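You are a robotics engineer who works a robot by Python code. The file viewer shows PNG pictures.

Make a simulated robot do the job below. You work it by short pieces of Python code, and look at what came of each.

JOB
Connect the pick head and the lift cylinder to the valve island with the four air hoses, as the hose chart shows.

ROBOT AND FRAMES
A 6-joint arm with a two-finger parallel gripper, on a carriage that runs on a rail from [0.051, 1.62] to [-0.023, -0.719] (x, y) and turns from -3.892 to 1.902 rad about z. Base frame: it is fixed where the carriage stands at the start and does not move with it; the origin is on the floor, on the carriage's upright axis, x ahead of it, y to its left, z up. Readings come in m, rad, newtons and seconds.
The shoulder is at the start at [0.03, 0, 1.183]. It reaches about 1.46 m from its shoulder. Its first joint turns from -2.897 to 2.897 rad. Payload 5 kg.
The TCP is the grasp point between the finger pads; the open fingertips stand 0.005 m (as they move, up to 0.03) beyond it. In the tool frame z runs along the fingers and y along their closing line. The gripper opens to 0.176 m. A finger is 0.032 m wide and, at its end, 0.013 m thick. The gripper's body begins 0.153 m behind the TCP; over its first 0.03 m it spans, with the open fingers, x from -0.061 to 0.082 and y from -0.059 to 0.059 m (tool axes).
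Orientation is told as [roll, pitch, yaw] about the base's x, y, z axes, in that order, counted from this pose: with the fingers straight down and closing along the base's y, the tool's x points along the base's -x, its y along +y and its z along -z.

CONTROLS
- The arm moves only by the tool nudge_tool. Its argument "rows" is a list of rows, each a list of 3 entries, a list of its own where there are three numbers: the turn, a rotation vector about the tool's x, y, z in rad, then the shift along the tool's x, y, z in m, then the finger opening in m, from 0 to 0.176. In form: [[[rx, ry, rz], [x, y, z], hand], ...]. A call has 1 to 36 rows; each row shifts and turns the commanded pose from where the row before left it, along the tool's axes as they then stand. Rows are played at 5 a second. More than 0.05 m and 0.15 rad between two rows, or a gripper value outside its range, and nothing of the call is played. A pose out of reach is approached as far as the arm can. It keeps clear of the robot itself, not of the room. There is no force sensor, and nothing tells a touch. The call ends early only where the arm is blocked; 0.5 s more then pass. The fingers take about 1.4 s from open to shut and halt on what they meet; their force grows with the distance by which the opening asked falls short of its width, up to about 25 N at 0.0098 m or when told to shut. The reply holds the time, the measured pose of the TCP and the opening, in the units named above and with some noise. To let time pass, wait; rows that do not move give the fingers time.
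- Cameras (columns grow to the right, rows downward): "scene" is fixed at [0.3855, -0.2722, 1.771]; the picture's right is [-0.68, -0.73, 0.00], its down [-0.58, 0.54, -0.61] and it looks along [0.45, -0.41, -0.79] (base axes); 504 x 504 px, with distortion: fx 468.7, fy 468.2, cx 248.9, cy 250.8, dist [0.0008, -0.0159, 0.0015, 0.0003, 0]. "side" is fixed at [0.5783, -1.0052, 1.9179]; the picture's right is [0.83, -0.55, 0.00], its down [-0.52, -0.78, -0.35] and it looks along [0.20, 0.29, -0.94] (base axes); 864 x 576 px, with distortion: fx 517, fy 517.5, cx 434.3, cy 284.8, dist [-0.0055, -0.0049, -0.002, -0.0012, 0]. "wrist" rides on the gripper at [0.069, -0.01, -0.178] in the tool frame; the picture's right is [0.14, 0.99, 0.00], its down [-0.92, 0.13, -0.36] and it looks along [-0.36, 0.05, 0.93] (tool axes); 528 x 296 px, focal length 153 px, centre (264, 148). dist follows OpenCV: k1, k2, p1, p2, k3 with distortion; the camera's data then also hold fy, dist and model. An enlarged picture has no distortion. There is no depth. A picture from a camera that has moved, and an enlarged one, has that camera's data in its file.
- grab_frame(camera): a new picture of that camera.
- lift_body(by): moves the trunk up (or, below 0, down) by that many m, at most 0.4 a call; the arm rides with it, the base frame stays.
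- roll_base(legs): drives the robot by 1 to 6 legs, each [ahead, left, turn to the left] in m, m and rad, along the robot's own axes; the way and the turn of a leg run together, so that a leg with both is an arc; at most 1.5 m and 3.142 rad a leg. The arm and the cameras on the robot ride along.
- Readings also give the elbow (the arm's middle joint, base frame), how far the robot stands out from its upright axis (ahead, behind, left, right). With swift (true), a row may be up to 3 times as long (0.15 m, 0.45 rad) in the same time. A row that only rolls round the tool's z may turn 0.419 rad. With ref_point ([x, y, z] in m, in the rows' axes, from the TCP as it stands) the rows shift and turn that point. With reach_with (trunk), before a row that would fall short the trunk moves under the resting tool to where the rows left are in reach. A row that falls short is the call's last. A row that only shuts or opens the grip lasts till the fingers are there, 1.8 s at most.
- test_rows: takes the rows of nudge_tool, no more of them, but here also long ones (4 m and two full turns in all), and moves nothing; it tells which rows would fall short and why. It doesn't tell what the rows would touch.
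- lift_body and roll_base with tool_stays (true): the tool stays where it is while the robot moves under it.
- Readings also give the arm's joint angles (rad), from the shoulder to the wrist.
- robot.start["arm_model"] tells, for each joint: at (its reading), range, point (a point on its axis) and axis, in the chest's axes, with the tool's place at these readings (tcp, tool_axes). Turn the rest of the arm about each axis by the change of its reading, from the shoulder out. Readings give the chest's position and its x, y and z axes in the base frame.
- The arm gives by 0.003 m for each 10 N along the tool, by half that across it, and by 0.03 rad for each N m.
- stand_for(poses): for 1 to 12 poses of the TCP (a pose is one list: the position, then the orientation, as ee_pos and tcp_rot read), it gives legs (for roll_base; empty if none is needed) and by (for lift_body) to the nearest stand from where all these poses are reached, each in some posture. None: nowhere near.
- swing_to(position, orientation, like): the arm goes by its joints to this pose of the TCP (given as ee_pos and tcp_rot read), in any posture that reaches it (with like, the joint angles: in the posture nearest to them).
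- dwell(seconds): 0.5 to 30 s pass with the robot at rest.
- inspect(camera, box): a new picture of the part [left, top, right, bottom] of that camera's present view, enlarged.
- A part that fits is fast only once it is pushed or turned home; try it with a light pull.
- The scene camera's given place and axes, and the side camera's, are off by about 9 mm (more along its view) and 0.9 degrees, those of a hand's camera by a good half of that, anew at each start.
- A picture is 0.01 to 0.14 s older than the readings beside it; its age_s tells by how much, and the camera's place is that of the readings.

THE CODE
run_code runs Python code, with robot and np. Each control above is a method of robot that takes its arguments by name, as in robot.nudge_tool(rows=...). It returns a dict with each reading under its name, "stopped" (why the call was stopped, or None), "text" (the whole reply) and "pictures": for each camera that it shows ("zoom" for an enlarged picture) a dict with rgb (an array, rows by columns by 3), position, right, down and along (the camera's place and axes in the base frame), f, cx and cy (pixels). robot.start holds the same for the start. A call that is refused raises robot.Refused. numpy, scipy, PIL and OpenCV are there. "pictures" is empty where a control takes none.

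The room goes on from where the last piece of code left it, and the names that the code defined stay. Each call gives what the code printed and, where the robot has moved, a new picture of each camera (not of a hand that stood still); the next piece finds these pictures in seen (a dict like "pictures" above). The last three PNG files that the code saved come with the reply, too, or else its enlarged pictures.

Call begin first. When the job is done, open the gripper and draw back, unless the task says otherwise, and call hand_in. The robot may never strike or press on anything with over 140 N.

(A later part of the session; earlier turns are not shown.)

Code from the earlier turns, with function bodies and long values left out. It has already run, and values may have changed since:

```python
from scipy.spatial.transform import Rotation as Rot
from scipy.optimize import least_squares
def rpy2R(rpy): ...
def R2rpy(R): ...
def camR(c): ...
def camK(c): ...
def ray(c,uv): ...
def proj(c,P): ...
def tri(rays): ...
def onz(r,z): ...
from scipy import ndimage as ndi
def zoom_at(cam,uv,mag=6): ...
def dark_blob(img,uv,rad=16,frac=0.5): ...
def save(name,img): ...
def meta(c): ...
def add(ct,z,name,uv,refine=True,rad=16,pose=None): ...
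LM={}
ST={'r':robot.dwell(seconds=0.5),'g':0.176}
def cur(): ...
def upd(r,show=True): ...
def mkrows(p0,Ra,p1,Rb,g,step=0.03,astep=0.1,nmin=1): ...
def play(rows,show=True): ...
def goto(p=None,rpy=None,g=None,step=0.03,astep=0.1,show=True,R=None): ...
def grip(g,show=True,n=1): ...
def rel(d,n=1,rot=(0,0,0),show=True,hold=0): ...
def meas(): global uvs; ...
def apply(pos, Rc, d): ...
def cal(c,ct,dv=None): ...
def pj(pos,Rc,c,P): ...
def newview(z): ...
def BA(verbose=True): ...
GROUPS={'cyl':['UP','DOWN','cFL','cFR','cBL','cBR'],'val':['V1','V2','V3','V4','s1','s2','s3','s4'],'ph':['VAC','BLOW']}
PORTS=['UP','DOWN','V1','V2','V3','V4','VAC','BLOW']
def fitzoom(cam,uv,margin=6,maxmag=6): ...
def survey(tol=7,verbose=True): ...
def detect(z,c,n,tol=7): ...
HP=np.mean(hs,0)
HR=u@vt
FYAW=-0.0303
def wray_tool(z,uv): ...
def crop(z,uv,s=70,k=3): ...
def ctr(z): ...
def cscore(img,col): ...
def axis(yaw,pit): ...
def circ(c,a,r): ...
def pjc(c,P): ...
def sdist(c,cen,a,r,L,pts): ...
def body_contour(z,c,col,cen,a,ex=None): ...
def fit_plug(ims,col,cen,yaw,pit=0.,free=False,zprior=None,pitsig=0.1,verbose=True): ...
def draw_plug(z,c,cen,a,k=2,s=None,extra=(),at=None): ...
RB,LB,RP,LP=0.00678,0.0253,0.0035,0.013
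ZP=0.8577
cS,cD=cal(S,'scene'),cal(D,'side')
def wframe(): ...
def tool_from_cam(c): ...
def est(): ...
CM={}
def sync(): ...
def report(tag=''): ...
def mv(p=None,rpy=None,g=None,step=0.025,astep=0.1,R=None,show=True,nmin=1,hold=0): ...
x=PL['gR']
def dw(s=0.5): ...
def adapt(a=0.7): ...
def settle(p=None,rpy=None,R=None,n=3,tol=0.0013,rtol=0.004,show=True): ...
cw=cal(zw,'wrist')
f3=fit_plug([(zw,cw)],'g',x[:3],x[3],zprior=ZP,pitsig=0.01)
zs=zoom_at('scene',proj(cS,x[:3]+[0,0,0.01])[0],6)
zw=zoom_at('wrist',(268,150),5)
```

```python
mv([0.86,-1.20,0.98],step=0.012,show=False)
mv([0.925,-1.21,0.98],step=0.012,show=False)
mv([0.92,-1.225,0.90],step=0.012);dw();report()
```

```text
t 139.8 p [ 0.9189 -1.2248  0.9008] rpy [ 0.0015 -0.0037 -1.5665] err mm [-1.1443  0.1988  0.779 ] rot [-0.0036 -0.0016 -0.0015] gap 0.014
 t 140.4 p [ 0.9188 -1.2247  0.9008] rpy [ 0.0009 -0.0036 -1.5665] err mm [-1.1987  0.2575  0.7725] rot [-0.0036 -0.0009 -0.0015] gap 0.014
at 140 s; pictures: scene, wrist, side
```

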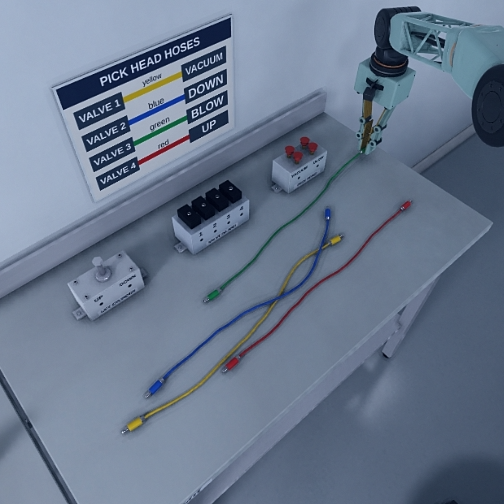

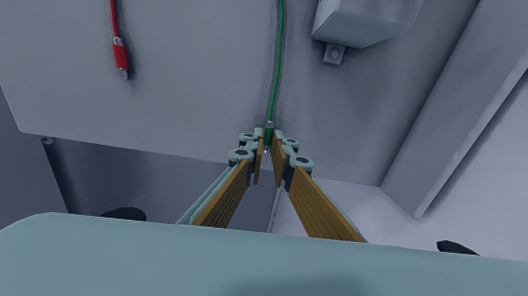

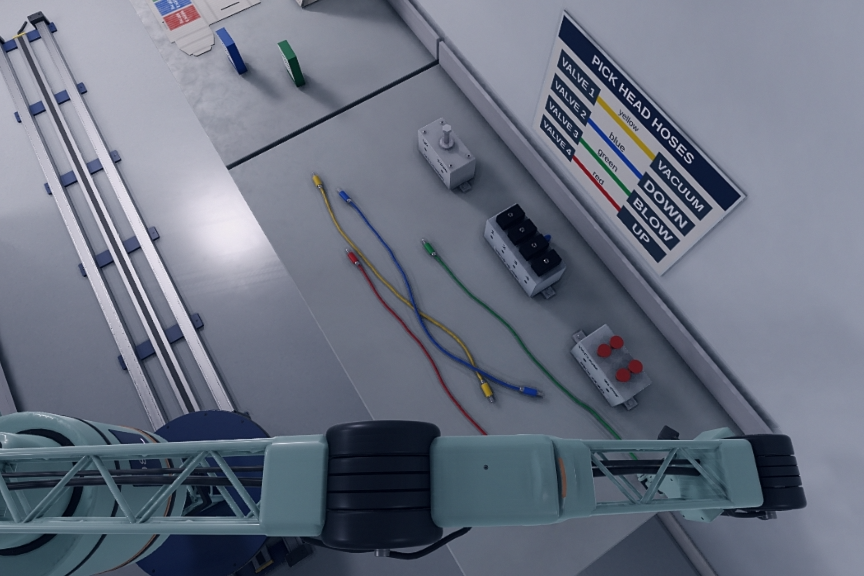

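```python
mv([0.92,-1.222,0.8805],step=0.006);dw()
grip(0.03,n=2);dw()
mv([0.92,-1.222,0.97],step=0.015,show=False)
def fit_flat(ims,col,cen,yaw,zfix=ZP,verbose=True):
    cen=np.array(cen,float)
    cts=[body_contour(z,c,col,cen,axis(yaw,0)) for z,c in ims]
    def res(x):
        P=np.array([x[0],x[1],zfix if zfix else x[3]])
        return np.concatenate([sdist(c,P,axis(x[2],0),RB,LB,ct) for (z,c),ct in zip(ims,cts) if len(ct)])
    x=np.array([cen[0],cen[1],yaw]+([] if zfix else [cen[2]]));xs=[.001,.001,.03]+([] if zfix else [.001])
    for fs in (8,2,0.7): x=least_squares(res,x,loss='soft_l1' if fs>4 else 'cauchy',f_scale=fs,x_scale=xs).x
    out=np.array([x[0],x[1],zfix if zfix else x[3],x[2],0])
    if verbose: print(col,out,'med',round(float(np.median(np.abs(res(x)))),2))
    return out
def locate(col,yaw,suv=None,duv=None,name='a.png'):
    ims=[]
    if suv is not None: z=zoom_at('scene',suv,6);ims.append((z,cal(z,'scene')));P=onz(ray(cS,suv),ZP)
    if duv is not None: z=zoom_at('side',duv,6);ims.append((z,cal(z,'side')));P=onz(ray(cD,duv),ZP)
    x=fit_flat(ims,col,P,yaw,zfix=None if len(ims)>1 else ZP)
    if name: save(name,np.hstack([draw_plug(z,c,x[:3],axis(x[3],x[4]),2,220) for z,c in ims]))
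    return x
x=locate('g',1.6,(213,296),(429,249))
```

```text
t 141.6 p [ 0.9195 -1.2217  0.8807] rpy [ 0.0026 -0.0026 -1.5667] err mm [-0.4622  0.3385  0.1985] rot [-0.0026 -0.0026 -0.0017] gap 0.014
t 143.0 pos [0.9198, -1.2222, 0.8812] rot [0.0, -0.001, -1.566] gap 0.0297  
g [ 0.8345 -0.5875  0.8575  1.5528  0.    ] med 0.28
at 145 s; pictures: scene, wrist, side, a.png
```

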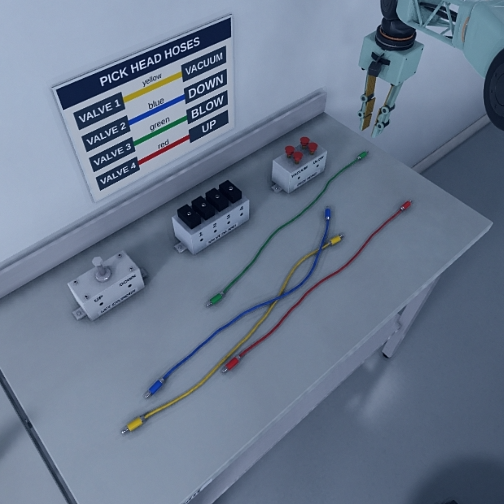

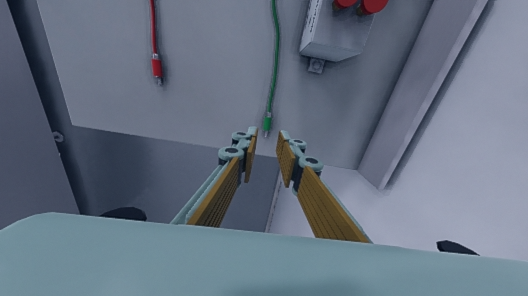

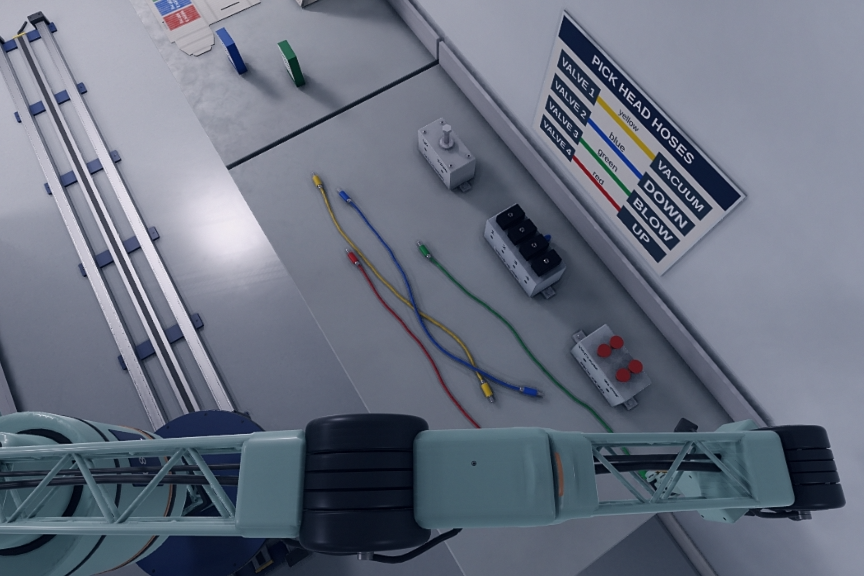

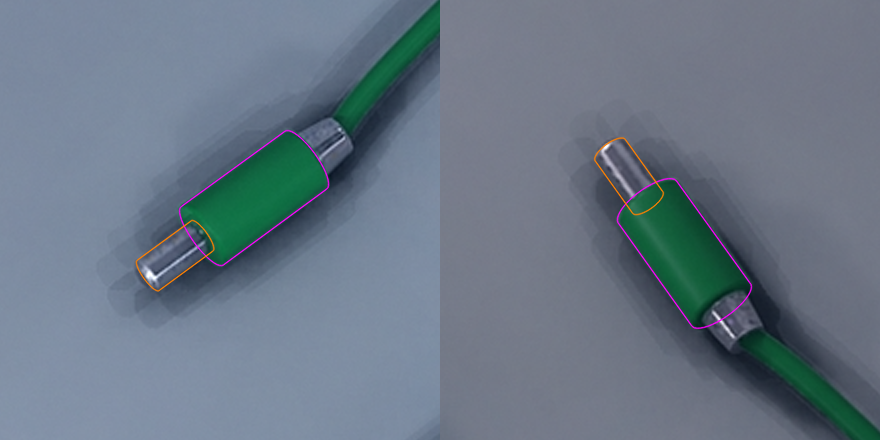

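```python
BACK=0.0093
def travel(p,yaw,z=1.0):
    p0=CM['p'].copy();y0=R2rpy(CM['R'])[2]
    if p0[2]<z-0.005: mv([p0[0],p0[1],z],step=0.02,show=False)
    mid=np.array([min((p0[0]+p[0])/2,0.85),(p0[1]+p[1])/2,z])
    mv(mid,[0,0,(y0+yaw)/2],step=0.03,show=False);adapt(0.5)
    mv([p[0],p[1],z],[0,0,yaw],step=0.03,show=False);dw();adapt(0.9)
def hover(col,x,g=0.028,back=None):
    back=BACK if back is None else back
    ST['g']=g
    t=x[:3]-axis(x[3],0)*back
    travel(t,x[3])
    settle([t[0],t[1],0.915],[0,0,x[3]])
    zw=zoom_at('wrist',(268,138),5);cw=cal(zw,'wrist')
    f=fit_flat([(zw,cw)],col,x[:3],x[3],zfix=max(ZP,x[2]-0.0005))
    save('a.png',draw_plug(zw,cw,f[:3],axis(f[3],0),2))
    return f
def descend(col,x,z=0.879,back=None):
    back=BACK if back is None else back
    t=x[:3]-axis(x[3],0)*back
    settle([t[0],t[1],0.892],[0,0,x[3]],n=2)
    mv([t[0],t[1],z],step=0.005,show=False);dw();report()
    zw=zoom_at('wrist',(268,150),5);cw=cal(zw,'wrist')
    f=fit_flat([(zw,cw)],col,x[:3],x[3]);pt,Rt=tool_from_cam(cw)
    print('plug in tool',Rt.T@(f[:3]-pt),'dyaw',f[3]-R2rpy(Rt)[2])
    save('b.png',draw_plug(zw,cw,f[:3],axis(f[3],0),2))
    return f
f=hover('g',x)
x2=x.copy();x2[:2]=(x[:2]+f[:2])/2;x2[3]=(x[3]+f[3])/2
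f=descend('g',x2)
```

```text
settled(2) t 157.6 p [ 0.8348 -0.5958  0.9161] rpy [-0.0015  0.0029  1.559 ] err mm [0.5209 1.0338 1.1375] rot [-0.003  -0.0015  0.0063] gap 0.0276
g [ 0.8348 -0.5873  0.8577  1.5557  0.    ] med 0.37
settled(1) t 159.9 p [ 0.8345 -0.5958  0.8905] rpy [-0.0021  0.003   1.558 ] err mm [ 0.0038  0.8914 -1.4666] rot [-0.003  -0.0021  0.0038] gap 0.0275
 t 161.3 p [ 0.8339 -0.596   0.8795] rpy [-0.0004  0.0006  1.5584] err mm [-0.6129  0.7011  0.522 ] rot [-0.0006 -0.0004  0.0041] gap 0.0275
g [ 0.8345 -0.5871  0.8577  1.5524  0.    ] med 0.48
plug in tool [-0.0086 -0.0003  0.0222] dyaw -0.005927877810306903
at 161 s; pictures: scene, wrist, side, a.png, b.png
```

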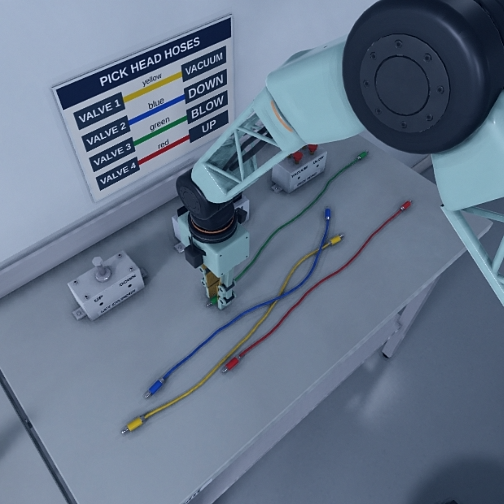

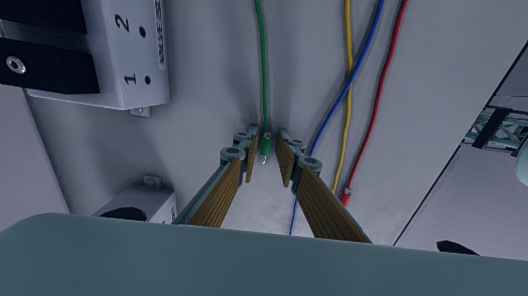

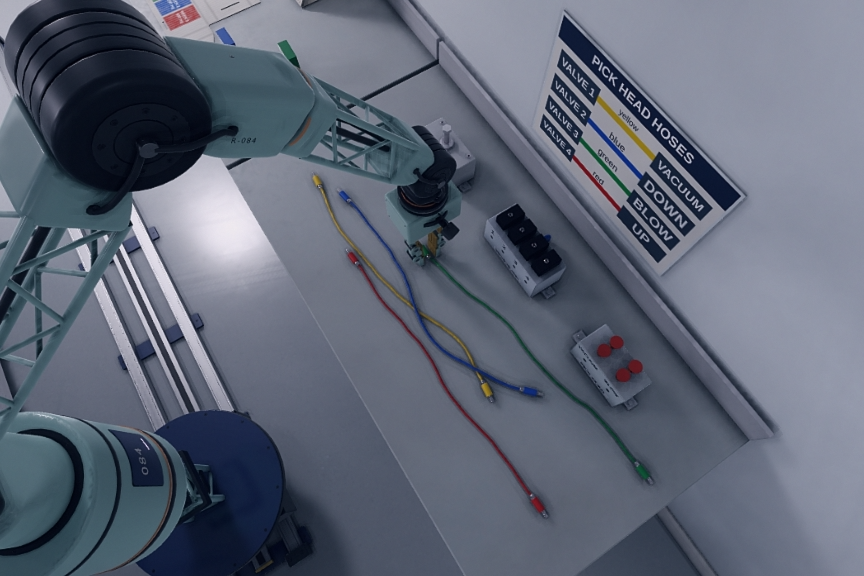

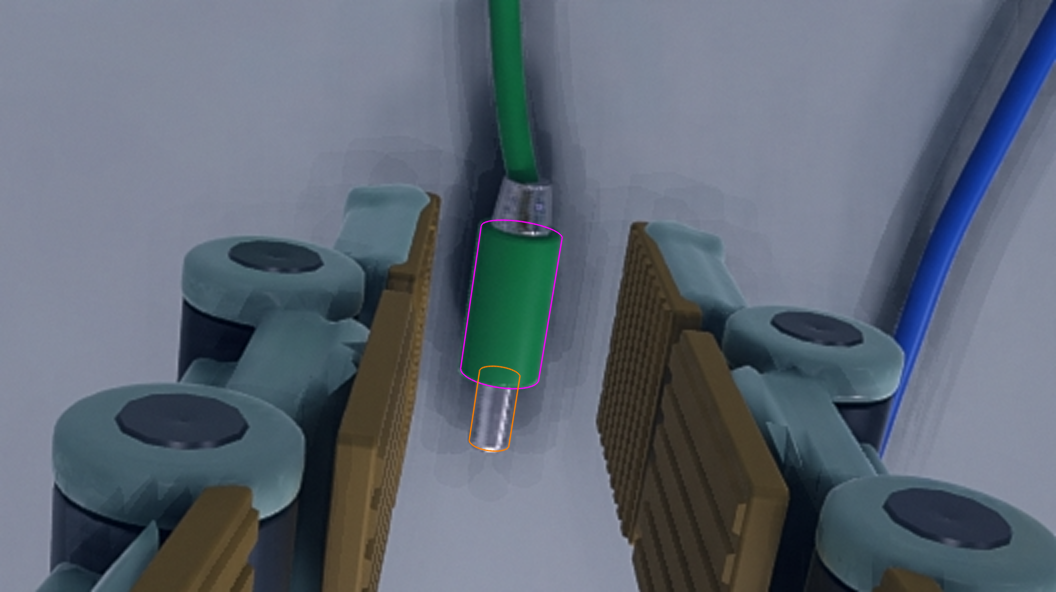

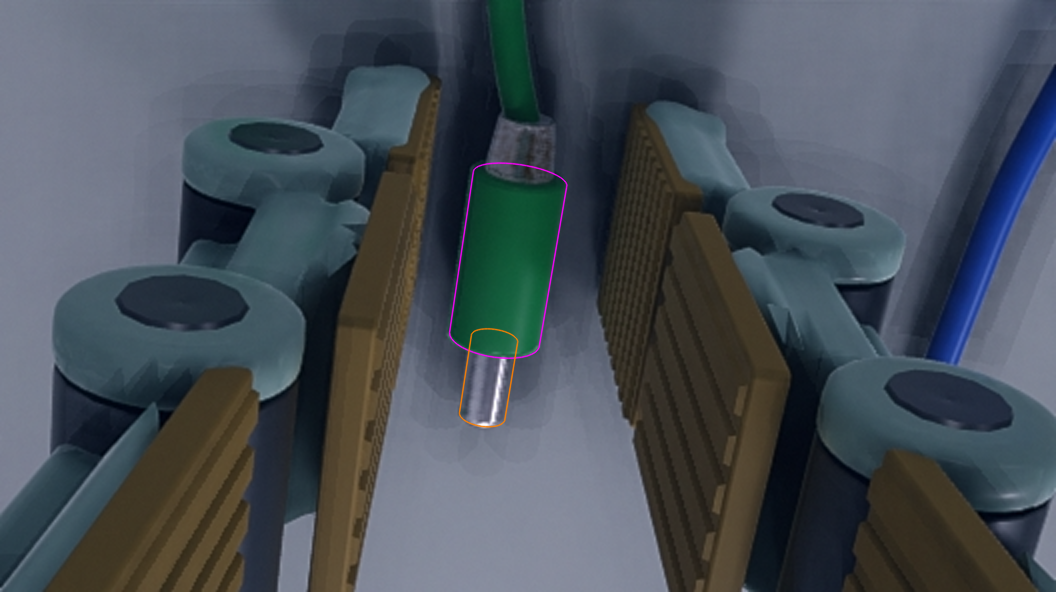

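```python
def pnp(groups=None,skip=(),verbose=True,tol=9):
    w=wframe();cw=cal(w,'wrist');ob=[]
    for g,ns in GROUPS.items():
        if groups and g not in groups: continue
        ns=[n for n in ns if n not in skip and n not in('cBL',)]
        if not ns: continue
        P=np.array([LM[n] for n in ns]);X=(P-cw['position'])@camR(cw).T
        uv=proj(cw,P);ok=(X[:,2]>0.05)&(uv[:,0]>5)&(uv[:,0]<523)&(uv[:,1]>5)&(uv[:,1]<215+uv[:,0]*0.07)
        if not ok.any(): continue
        z=fitzoom('wrist',uv[ok]);c=cal(z,'wrist')
        for n,k in zip(ns,ok):
            d=detect(z,c,n,tol) if k else None
            if d is not None: ob.append((meta(z),n,d[0]))
    pos0,R0c=cw['position'],camR(cw)
    def res(d):
        pos,Rc=apply(pos0,R0c,d)
        e=[(pj(pos,Rc,c,LM[n])-uv)/(0.4 if n in PORTS else 0.7) for c,n,uv in ob]
        e=[x*np.sqrt(np.log1p((np.linalg.norm(x)/2.5)**2+1e-12))*2.5/(np.linalg.norm(x)+1e-9) for x in e]
        return np.concatenate(e+[d/([.0007]*3+[.0011]*3)])
    s=least_squares(res,np.zeros(6),x_scale=0.001)
    pos,Rc=apply(pos0,R0c,s.x);c=dict(cw);c.update(position=pos,right=Rc[0],down=Rc[1],along=Rc[2])
    pt,Rt=tool_from_cam(c)
    if verbose: print('pnp',[n for _,n,_ in ob],'res',np.round([np.linalg.norm(pj(pos,Rc,cc,LM[n])-uv) for cc,n,uv in ob],1),'tool',pt,R2rpy(Rt))
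    return pt,Rt
def wcam(z,pt,Rt):
    Rc=HR@Rt.T;c=meta(z);c.update(position=pt+Rt@HP,right=Rc[0],down=Rc[1],along=Rc[2]);return c
def inhand(col,h0,pt,Rt,cams=('scene',),pitfree=True,name='a.png'):
    zw=zoom_at('wrist',(268,150),6);ims=[(zw,wcam(zw,pt,Rt))]
    P=pt+Rt@h0[:3]
    for k in cams:
        z=zoom_at(k,proj(cS if k=='scene' else cD,P)[0],6);ims.append((z,cal(z,k)))
    ax=lambda h: Rt@np.array([-np.cos(h[3])*np.cos(h[4]),np.sin(h[3])*np.cos(h[4]),-np.sin(h[4])])
    cts=[body_contour(z,c,col,P,ax(h0)) for z,c in ims]
    def res(h):
        out=[sdist(c,pt+Rt@h[:3],ax(h),RB,LB,ct) for (z,c),ct in zip(ims,cts) if len(ct)]
        e=np.concatenate(out);e=np.sign(e)*np.sqrt(np.log1p((e/fs)**2))*fs
        return np.concatenate([e,[(h[4]-h0[4])/(0.05 if pitfree else 0.001),(h[2]-h0[2])/0.001]])
    h=np.array(h0,float)
    for fs in (2,0.7): h=least_squares(res,h,x_scale=[.001]*3+[.03]*2).x
    print('inhand',h,'tip',h[:3]+Rt.T@ax(h)*(LB/2+LP))
    save(name,np.hstack([draw_plug(z,c,pt+Rt@h[:3],ax(h),3,240) for z,c in ims]))
    return h
grip(0.0,n=2);dw()
pt,Rt=pnp();h0=np.array([*(Rt.T@(x2[:3]-pt)),0,0]);h0[2]=pt[2]-ZP;print(h0)
h1=inhand('g',h0,pt,Rt,pitfree=False)
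mv(CM['p']+[0,0,0.04],step=0.008,show=False);dw()
pt,Rt=pnp();h2=inhand('g',h1,pt,Rt,name='b.png')
```

```text
t 162.4 pos [0.8335, -0.5956, 0.8772] rot [-0.001, -0.001, 1.558] gap 0.0137  
pnp ['V1', 'V2', 's1'] res [0.  0.1 0.4] tool [ 0.8341 -0.5954  0.8783] [0.001  0.0008 1.5582]
[-0.0081 -0.0005  0.0206  0.      0.    ]
inhand [-0.0081  0.0012  0.0202 -0.042   0.    ] tip [-0.0338  0.0001  0.0202]
pnp ['DOWN', 'cFR', 'V1', 'V2', 's1', 's2'] res [0.3 0.3 0.1 0.2 0.5 0.5] tool [ 0.835  -0.5952  0.917 ] [ 0.0012 -0.      1.5593]
inhand [-0.01    0.0015  0.0218 -0.099   0.2979] tip [-0.0344 -0.0009  0.0143]
at 165 s; pictures: scene, wrist, side, a.png, b.png
```

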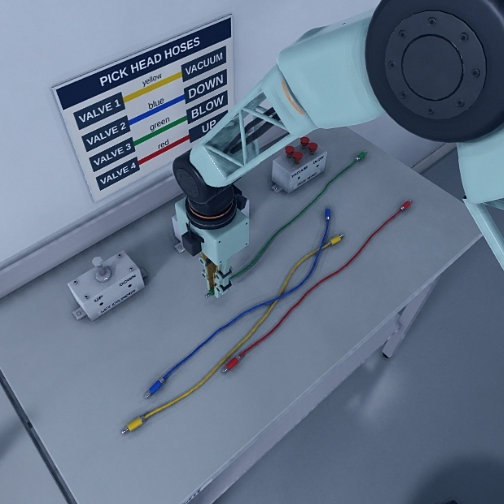

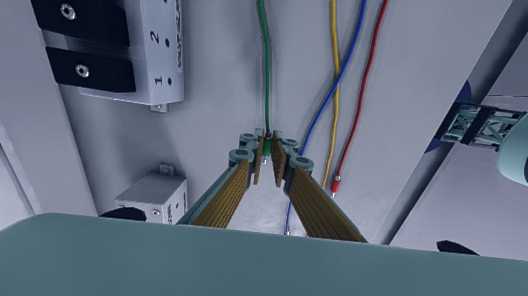

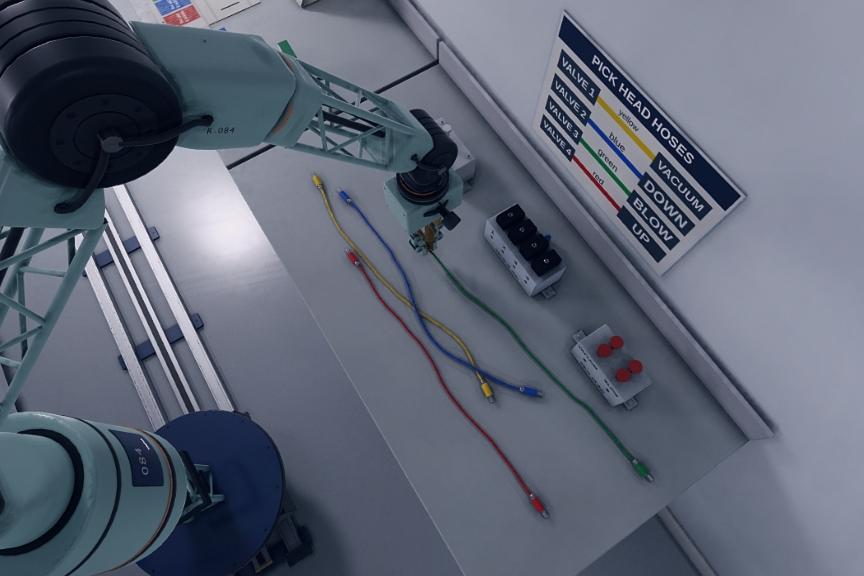

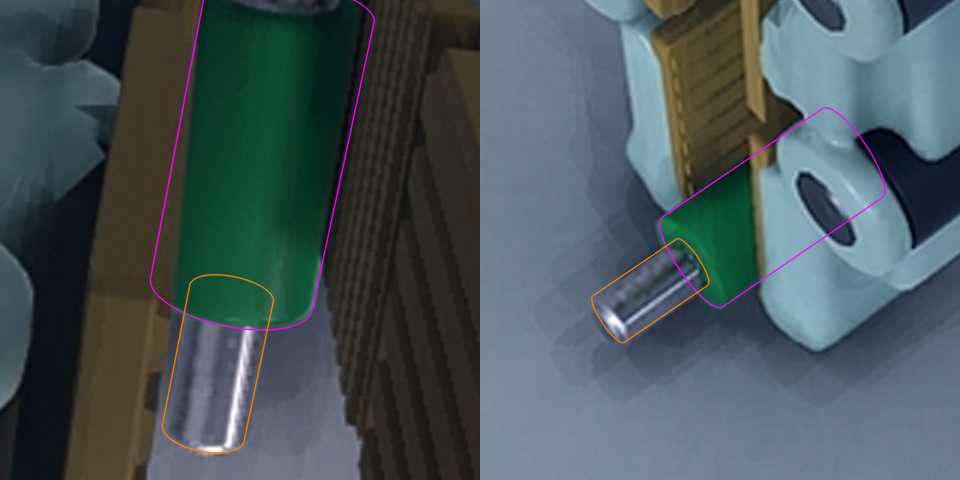

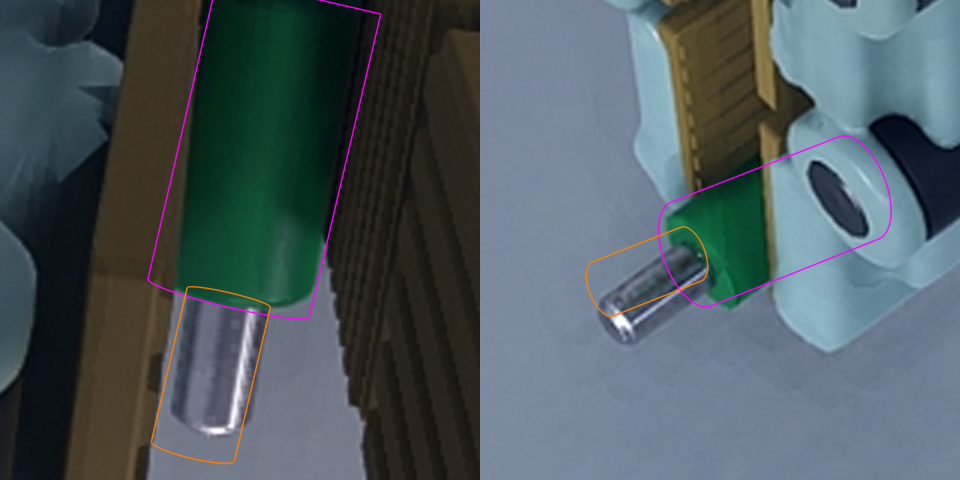

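```python
def hax(h): return np.array([-np.cos(h[3])*np.cos(h[4]),np.sin(h[3])*np.cos(h[4]),-np.sin(h[4])])
def htip(h): return h[:3]+hax(h)*(LB/2+LP)
def inhand(col,h0,pt,Rt,cams=('scene',),fit=True,name='a.png'):
    zw=zoom_at('wrist',(268,155),6);ims=[(zw,wcam(zw,pt,Rt))]
    P=pt+Rt@h0[:3]
    for k in cams:
        z=zoom_at(k,proj(cS if k=='scene' else cD,P)[0],6);ims.append((z,cal(z,k)))
    h=np.array(h0,float)
    if fit:
        cts=[]
        for z,c in ims:
            ct=body_contour(z,c,col,P,Rt@hax(h0))
            if len(ct):
                d=sdist(c,P,Rt@hax(h0),RB,LB,ct);ct=ct[np.abs(d)<4]
                if c is ims[0][1]:  # wrist: keep only the front shoulder
                    u=pjc(c,P+Rt@hax(h0)*LB/2);ct=ct[ct[:,1]>u[1]+2]
            cts.append(ct)
        def res(q):
            hh=h.copy();hh[:3]=q
            e=np.concatenate([sdist(c,pt+Rt@hh[:3],Rt@hax(hh),RB,LB,ct) for (z,c),ct in zip(ims,cts) if len(ct)])
            e=np.sign(e)*np.sqrt(np.log1p((e/0.7)**2))*0.7
            return np.concatenate([e*0.5,(q-h0[:3])/[.001,.0002,.0006]])
        h[:3]=least_squares(res,h[:3],x_scale=.001).x
    print('inhand',h,'tip',htip(h))
    at=pt+Rt@np.array([-0.018,0,0.021])
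    save(name,np.hstack([draw_plug(z,c,pt+Rt@h[:3],Rt@hax(h),3,260,at=at) for z,c in ims]))
    return h
h=inhand('g',np.array([-0.0082,0.0004,0.0207,0,0]),pt,Rt)
```

```text
inhand [-0.0083  0.0005  0.0206  0.      0.    ] tip [-0.034   0.0005  0.0206]
at 165 s; pictures: a.png
```

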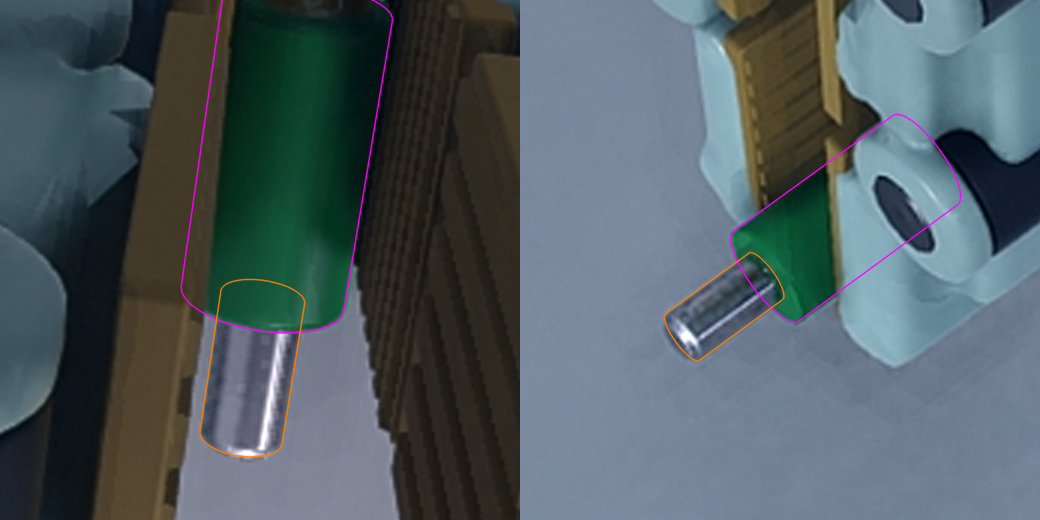

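```python
FA=axis(FYAW,0);FL=np.array([-FA[1],FA[0],0]);RF=rpy2R([0,0,FYAW])
def pose_for(port,h,gap): return LM[port]-FA*gap-RF@htip(h)
mv([0.85,-0.64,0.93],[0,0,0.75],step=0.01,astep=0.06,show=False)
mv(pose_for('V3',h,0.05)+[0,0,0.01],R=RF,step=0.01,astep=0.06);dw();adapt(0.9)
```

```text
t 171.8 p [ 0.8803 -0.7378  0.9205] rpy [-0.0015 -0.0016 -0.0242] err mm [-0.7324  0.8188 -0.4172] rot [-0.0015 -0.0015  0.0061] gap 0.0137
at 172 s; pictures: scene, wrist, side
```

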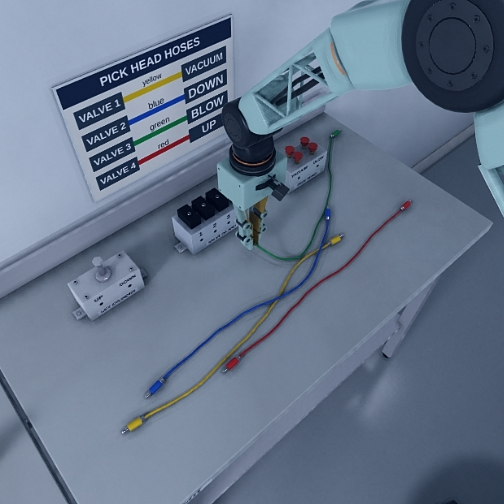

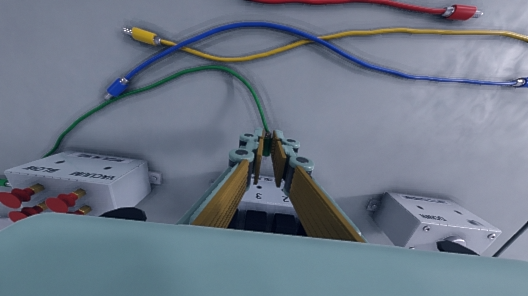

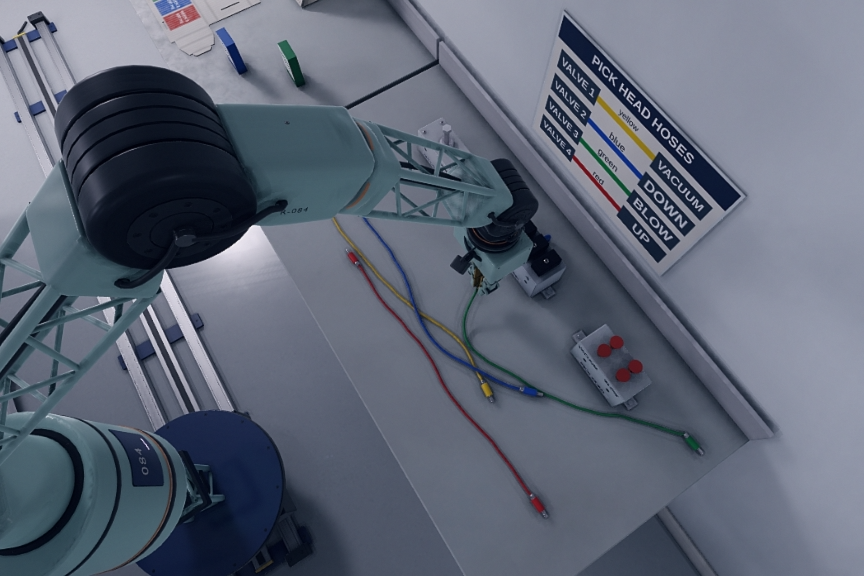

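```python
def offs(port,h,pt,Rt):
    d=pt+Rt@htip(h)-LM[port];return np.array([d@FA,d@FL,d[2]])
def look(port,h,name='a.png',skip=(),cams=('scene','side'),verbose=True):
    pt,Rt=pnp(skip=skip,verbose=verbose);o=offs(port,h,pt,Rt)
    print('tip rel. port mm (in,left,up)',o*1000,'rot',Rot.from_matrix(Rt@RF.T).as_rotvec(),'cmd',offs(port,h,CM['p'],CM['R'])*1000,'gap',ST['r']['finger_gap'])
    if name:
        zw=zoom_at('wrist',(266,160),6);ims=[(zw,wcam(zw,pt,Rt))]
        for k in cams:
            z=zoom_at(k,proj(cS if k=='scene' else cD,LM[port])[0],6);ims.append((z,cal(z,k)))
        at=pt+Rt@np.array([-0.028,0,0.021]);ex=[circ(LM[port],FA,0.004)]
        t1=[draw_plug(z,c,pt+Rt@h[:3],Rt@hax(h),3,230,extra=ex,at=at) for z,c in ims]
        t2=[draw_plug(z,c,None,None,3,230,at=at) for z,c in ims]
        save(name,np.vstack([np.hstack(t1),np.hstack(t2)]))
    return o,pt,Rt
settle(pose_for('V3',h,0.012),R=RF)
o,pt,Rt=look('V3',h)
```

```text
settled(2) t 175.8 p [ 0.9193 -0.7394  0.9104] rpy [-0.0011 -0.0033 -0.0316] err mm [ 0.3124  0.3378 -0.5572] rot [-0.0012 -0.0032 -0.0013] gap 0.0137
pnp ['UP', 'DOWN', 'cFL', 'cBR', 'V1', 's2', 's3', 'VAC', 'BLOW'] res [0.1 0.3 0.1 0.3 0.3 0.6 0.5 1.7 0.4] tool [ 0.9194 -0.7394  0.9103] [-0.0021 -0.0032 -0.0316]
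tip rel. port mm (in,left,up) [-11.5474   0.2468  -0.5412] rot [-0.0022 -0.0031 -0.0013] cmd [-12.   0.   0.] gap 0.0137
at 176 s; pictures: scene, wrist, side, a.png
```

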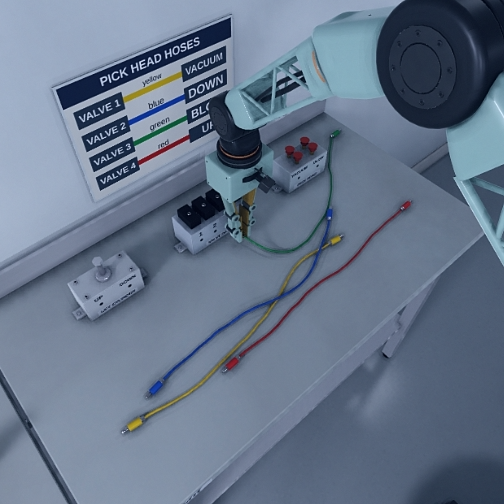

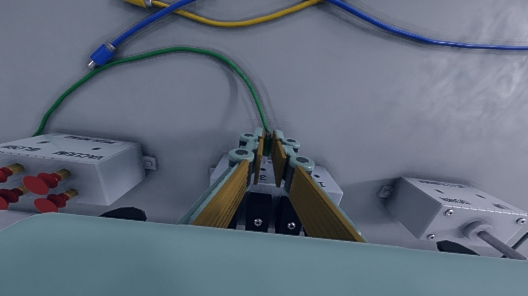

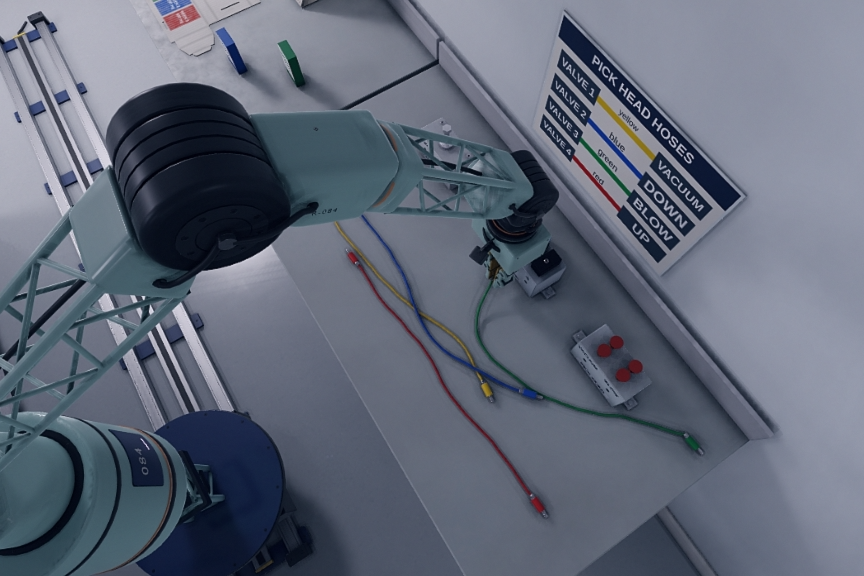

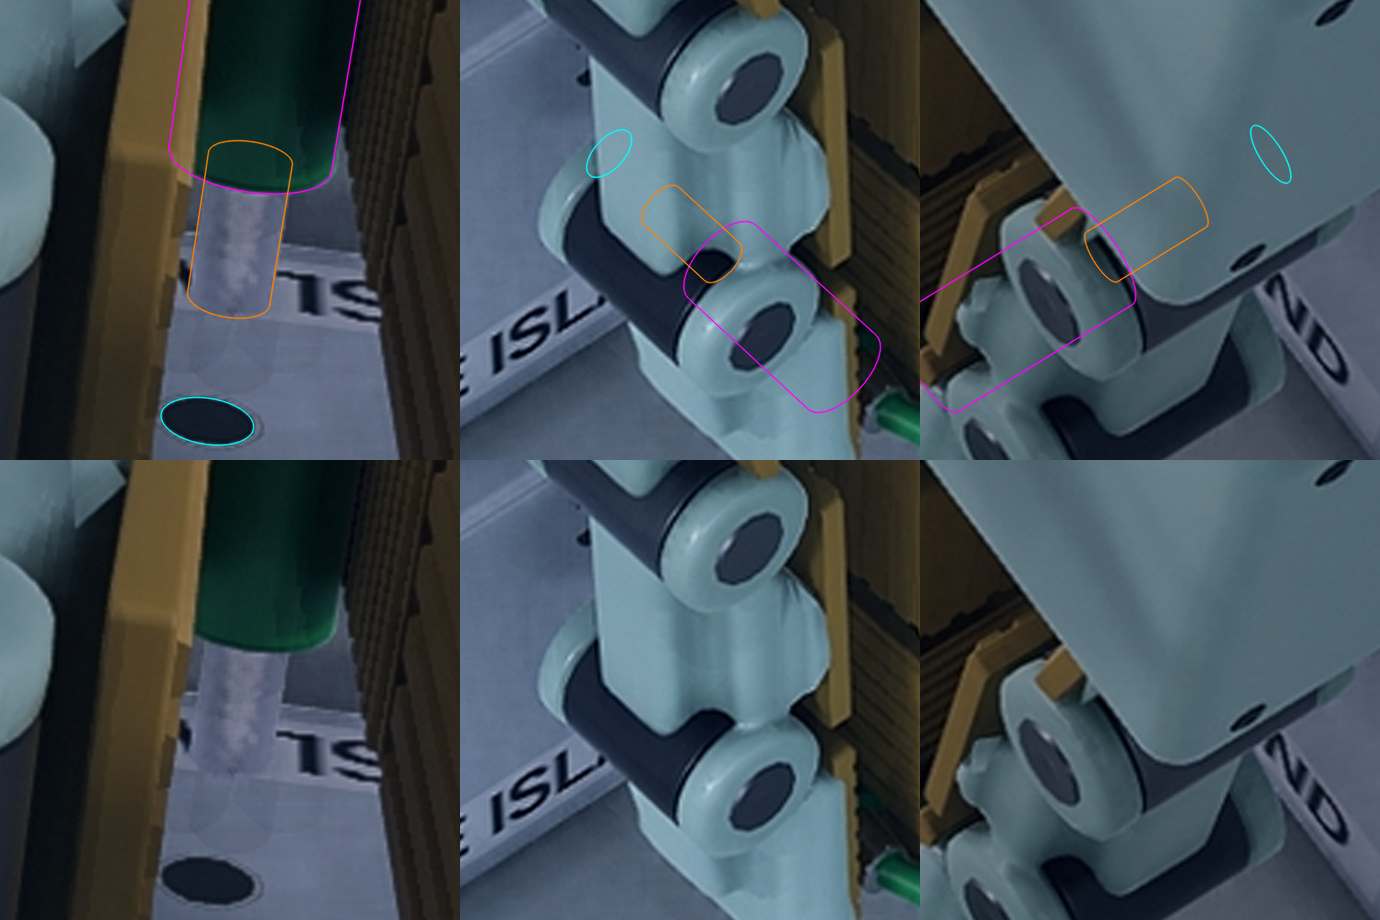

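```python
def nud(din=0,dl=0,du=0,step=0.002):
    mv(CM['p']+FA*din+FL*dl+np.array([0,0,du]),step=step,show=False);dw()
nud(-0.002-o[0],-o[1]*0.8,-o[2]*0.8)
o,pt,Rt=look('V3',h,cams=())
```

```text
pnp ['UP', 'DOWN', 'cBR', 'V1', 's2', 's3', 'VAC', 'BLOW'] res [0.1 0.2 0.3 0.1 0.2 0.1 0.2 0.2] tool [ 0.9281 -0.7392  0.9117] [ 0.0033 -0.0085 -0.0318]
tip rel. port mm (in,left,up) [-2.762   0.8188  1.0505] rot [ 0.003  -0.0086 -0.0015] cmd [-2.4526 -0.1975  0.433 ] gap 0.0137
at 178 s; pictures: scene, wrist, side, a.png
```

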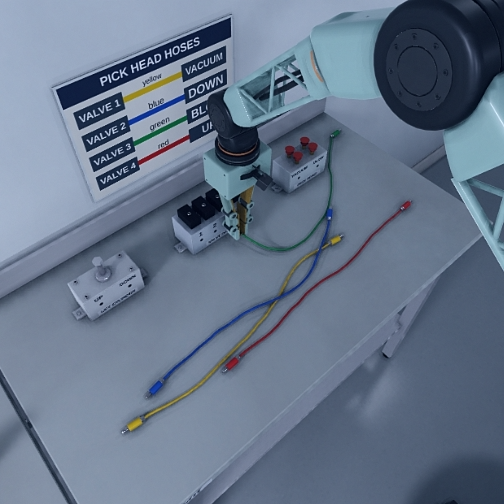

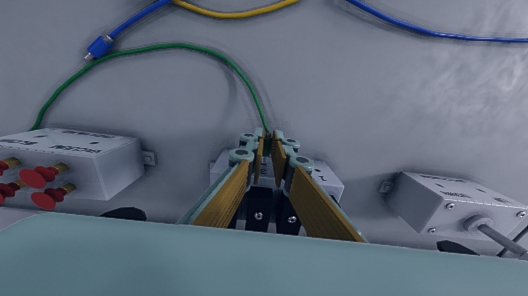

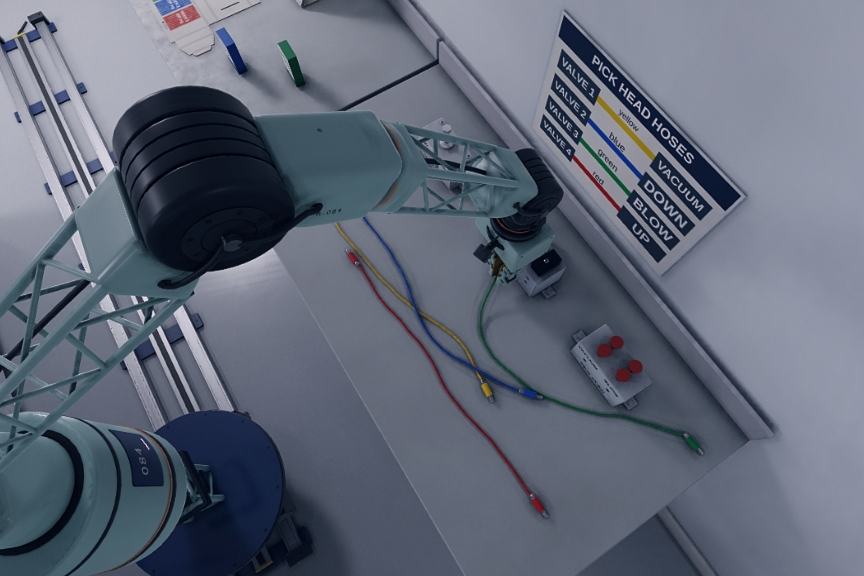

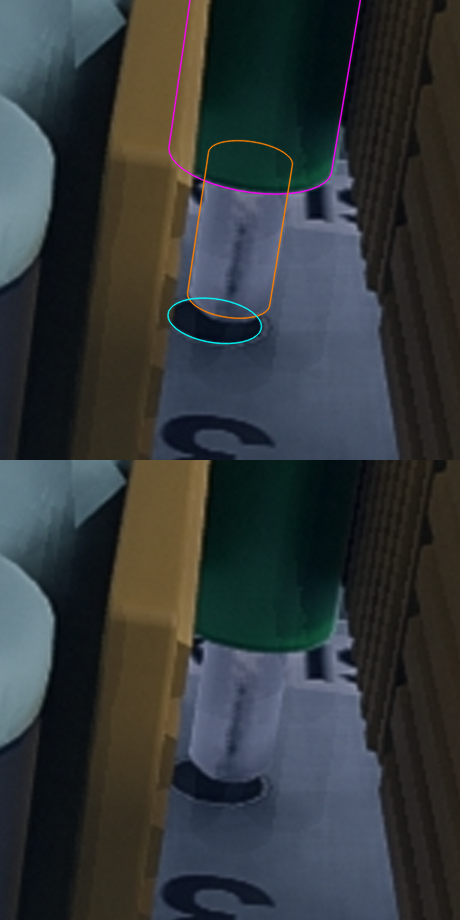

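```python
def align(port,h,gap=0.0015,n=6,tol=0.00035,skip=()):
    for i in range(n):
        o,pt,Rt=look(port,h,name=None,verbose=False,skip=skip)
        if abs(o[1])<tol and abs(o[2])<tol and abs(o[0]+gap)<0.001: break
        nud((-gap-o[0])*0.8,-o[1]*0.75,-o[2]*0.75)
    return o
o=align('V3',h)
nud(0.0025);o,pt,Rt=look('V3',h,cams=(),name='a.png')
nud(0.003);o,pt,Rt=look('V3',h,cams=(),name='b.png')
```

```text
tip rel. port mm (in,left,up) [-2.7613  0.8196  1.0488] rot [ 0.003  -0.0086 -0.0015] cmd [-2.4526 -0.1975  0.433 ] gap 0.0137
tip rel. port mm (in,left,up) [-1.5646  0.748   0.559 ] rot [ 0.0018 -0.0073 -0.002 ] cmd [-1.4436 -0.8122 -0.3536] gap 0.0137
tip rel. port mm (in,left,up) [-0.5536  0.1906  0.0622] rot [ 0.0031 -0.0077 -0.0014] cmd [-1.3919 -1.3732 -0.7729] gap 0.0137
pnp ['UP', 'DOWN', 'cBR', 'V1', 's2', 's3', 'VAC', 'BLOW'] res [0.1 0.3 0.4 0.2 0.5 0.4 1.4 0.5] tool [ 0.9315 -0.7409  0.9105] [ 0.004  -0.0079 -0.0317]
tip rel. port mm (in,left,up) [ 0.6788 -0.6743 -0.1489] rot [ 0.0037 -0.0081 -0.0014] cmd [ 1.1081 -1.3732 -0.7729] gap 0.0137
pnp ['V1', 's2', 's3', 'VAC', 'BLOW'] res [0.2 0.4 0.2 1.  0.4] tool [ 0.9343 -0.7402  0.9112] [ 0.002  -0.0046 -0.0331]
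tip rel. port mm (in,left,up) [ 3.3681 -0.056   0.4399] rot [ 0.0019 -0.0046 -0.0028] cmd [ 4.1081 -1.3732 -0.7729] gap 0.0137
at 182 s; pictures: scene, wrist, side, a.png, b.png
```

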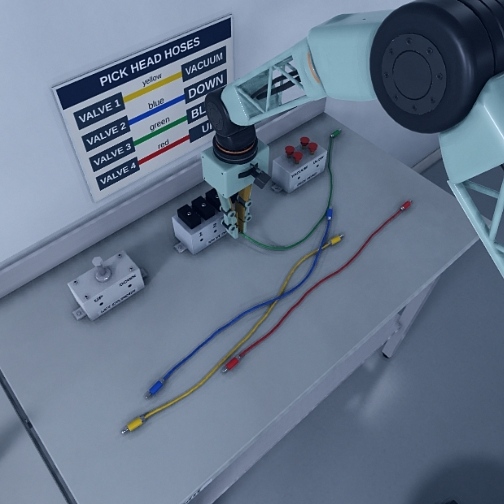

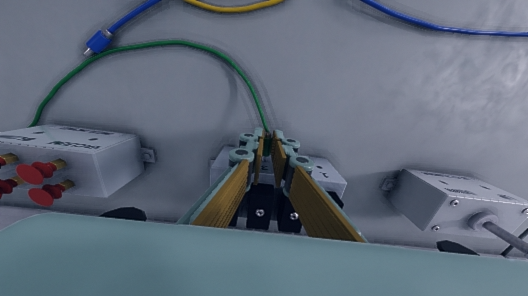

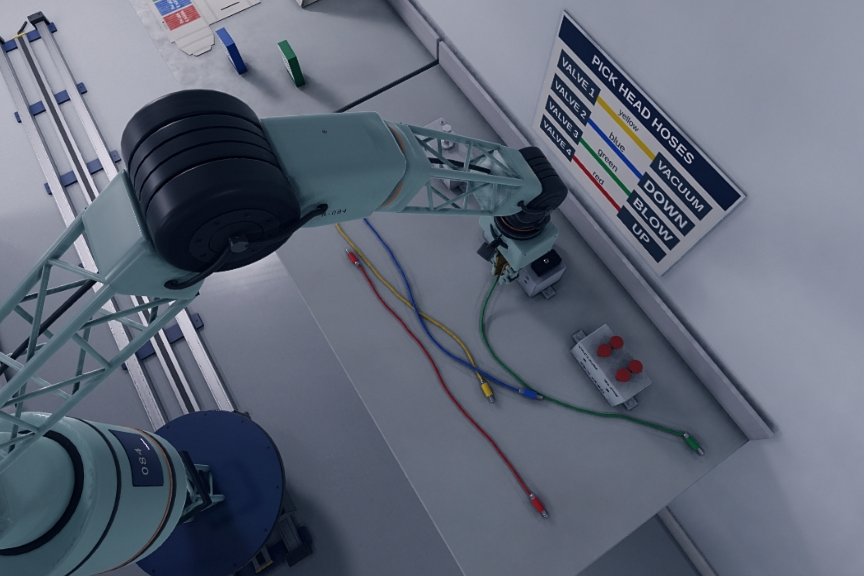

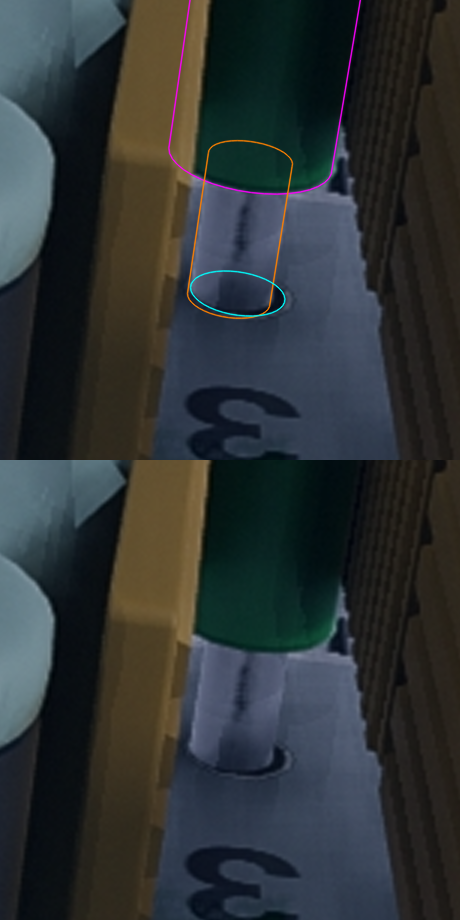

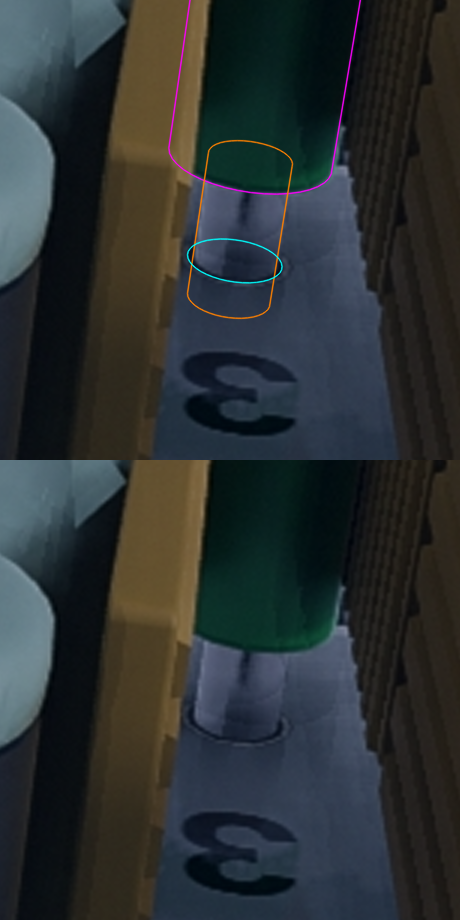

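```python
def shoulder(col,h):
    # where the plug's front shoulder is along the tool axis, from the wrist zoom: returns slip (m, + = pushed back)
    zw=zoom_at('wrist',(268,155),6);c=wcam(zw,np.zeros(3),np.eye(3))
    s=cscore(zw['rgb'],col);a=hax(h)
    ts=np.arange(-0.008,0.008,0.0001)
    vals=[]
    for t in ts:
        P=np.array([h[:3]+a*(LB/2+t)+RB*np.array([0,np.sin(q),-np.cos(q)]) for q in (-0.25,0,0.25)])
        u=pjc(c,P);vals.append(ndi.map_coordinates(s,[u[:,1],u[:,0]],order=1).mean())
    vals=ndi.gaussian_filter1d(np.array(vals),2);g=np.diff(vals);return -(ts[np.argmin(g)]+0.00005)
print('slip',shoulder('g',h))
nud(0.0025,0.0005,0.0002)
for i in range(4):
    o,pt,Rt=look('V3',h,name=None,verbose=False);print('slip',shoulder('g',h))
    nud(0.002)
o,pt,Rt=look('V3',h,cams=('scene',));print('slip',shoulder('g',h))
```

```text
slip 0.00015000000000004737
tip rel. port mm (in,left,up) [5.8691 0.0453 0.2277] rot [ 0.0006 -0.0054 -0.0048] cmd [ 6.6081 -0.8732 -0.5729] gap 0.0137
slip 0.00015000000000004737
tip rel. port mm (in,left,up) [7.2466 0.1451 0.2422] rot [-0.0005 -0.0025 -0.0061] cmd [ 8.6081 -0.8732 -0.5729] gap 0.0137
slip 0.00015000000000004737
tip rel. port mm (in,left,up) [8.0191 0.1072 0.2943] rot [-0.0008  0.     -0.0063] cmd [10.6081 -0.8732 -0.5729] gap 0.0137
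slip 0.00015000000000004737
tip rel. port mm (in,left,up) [ 8.9823  0.159  -0.0399] rot [ 0.0003  0.0018 -0.006 ] cmd [12.6081 -0.8732 -0.5729] gap 0.0137
slip 0.00015000000000004737
pnp ['UP', 'DOWN', 'cBR', 'V1', 's3', 'VAC', 'BLOW'] res [0.1 0.2 0.6 0.2 0.3 1.3 0.5] tool [ 0.9425 -0.7403  0.911 ] [ 0.0013  0.0012 -0.0346]
tip rel. port mm (in,left,up) [11.4441  0.0677  0.0163] rot [ 0.0013  0.0012 -0.0043] cmd [14.6081 -0.8732 -0.5729] gap 0.0137
slip 0.00015000000000004737
at 187 s; pictures: scene, wrist, side, a.png
```

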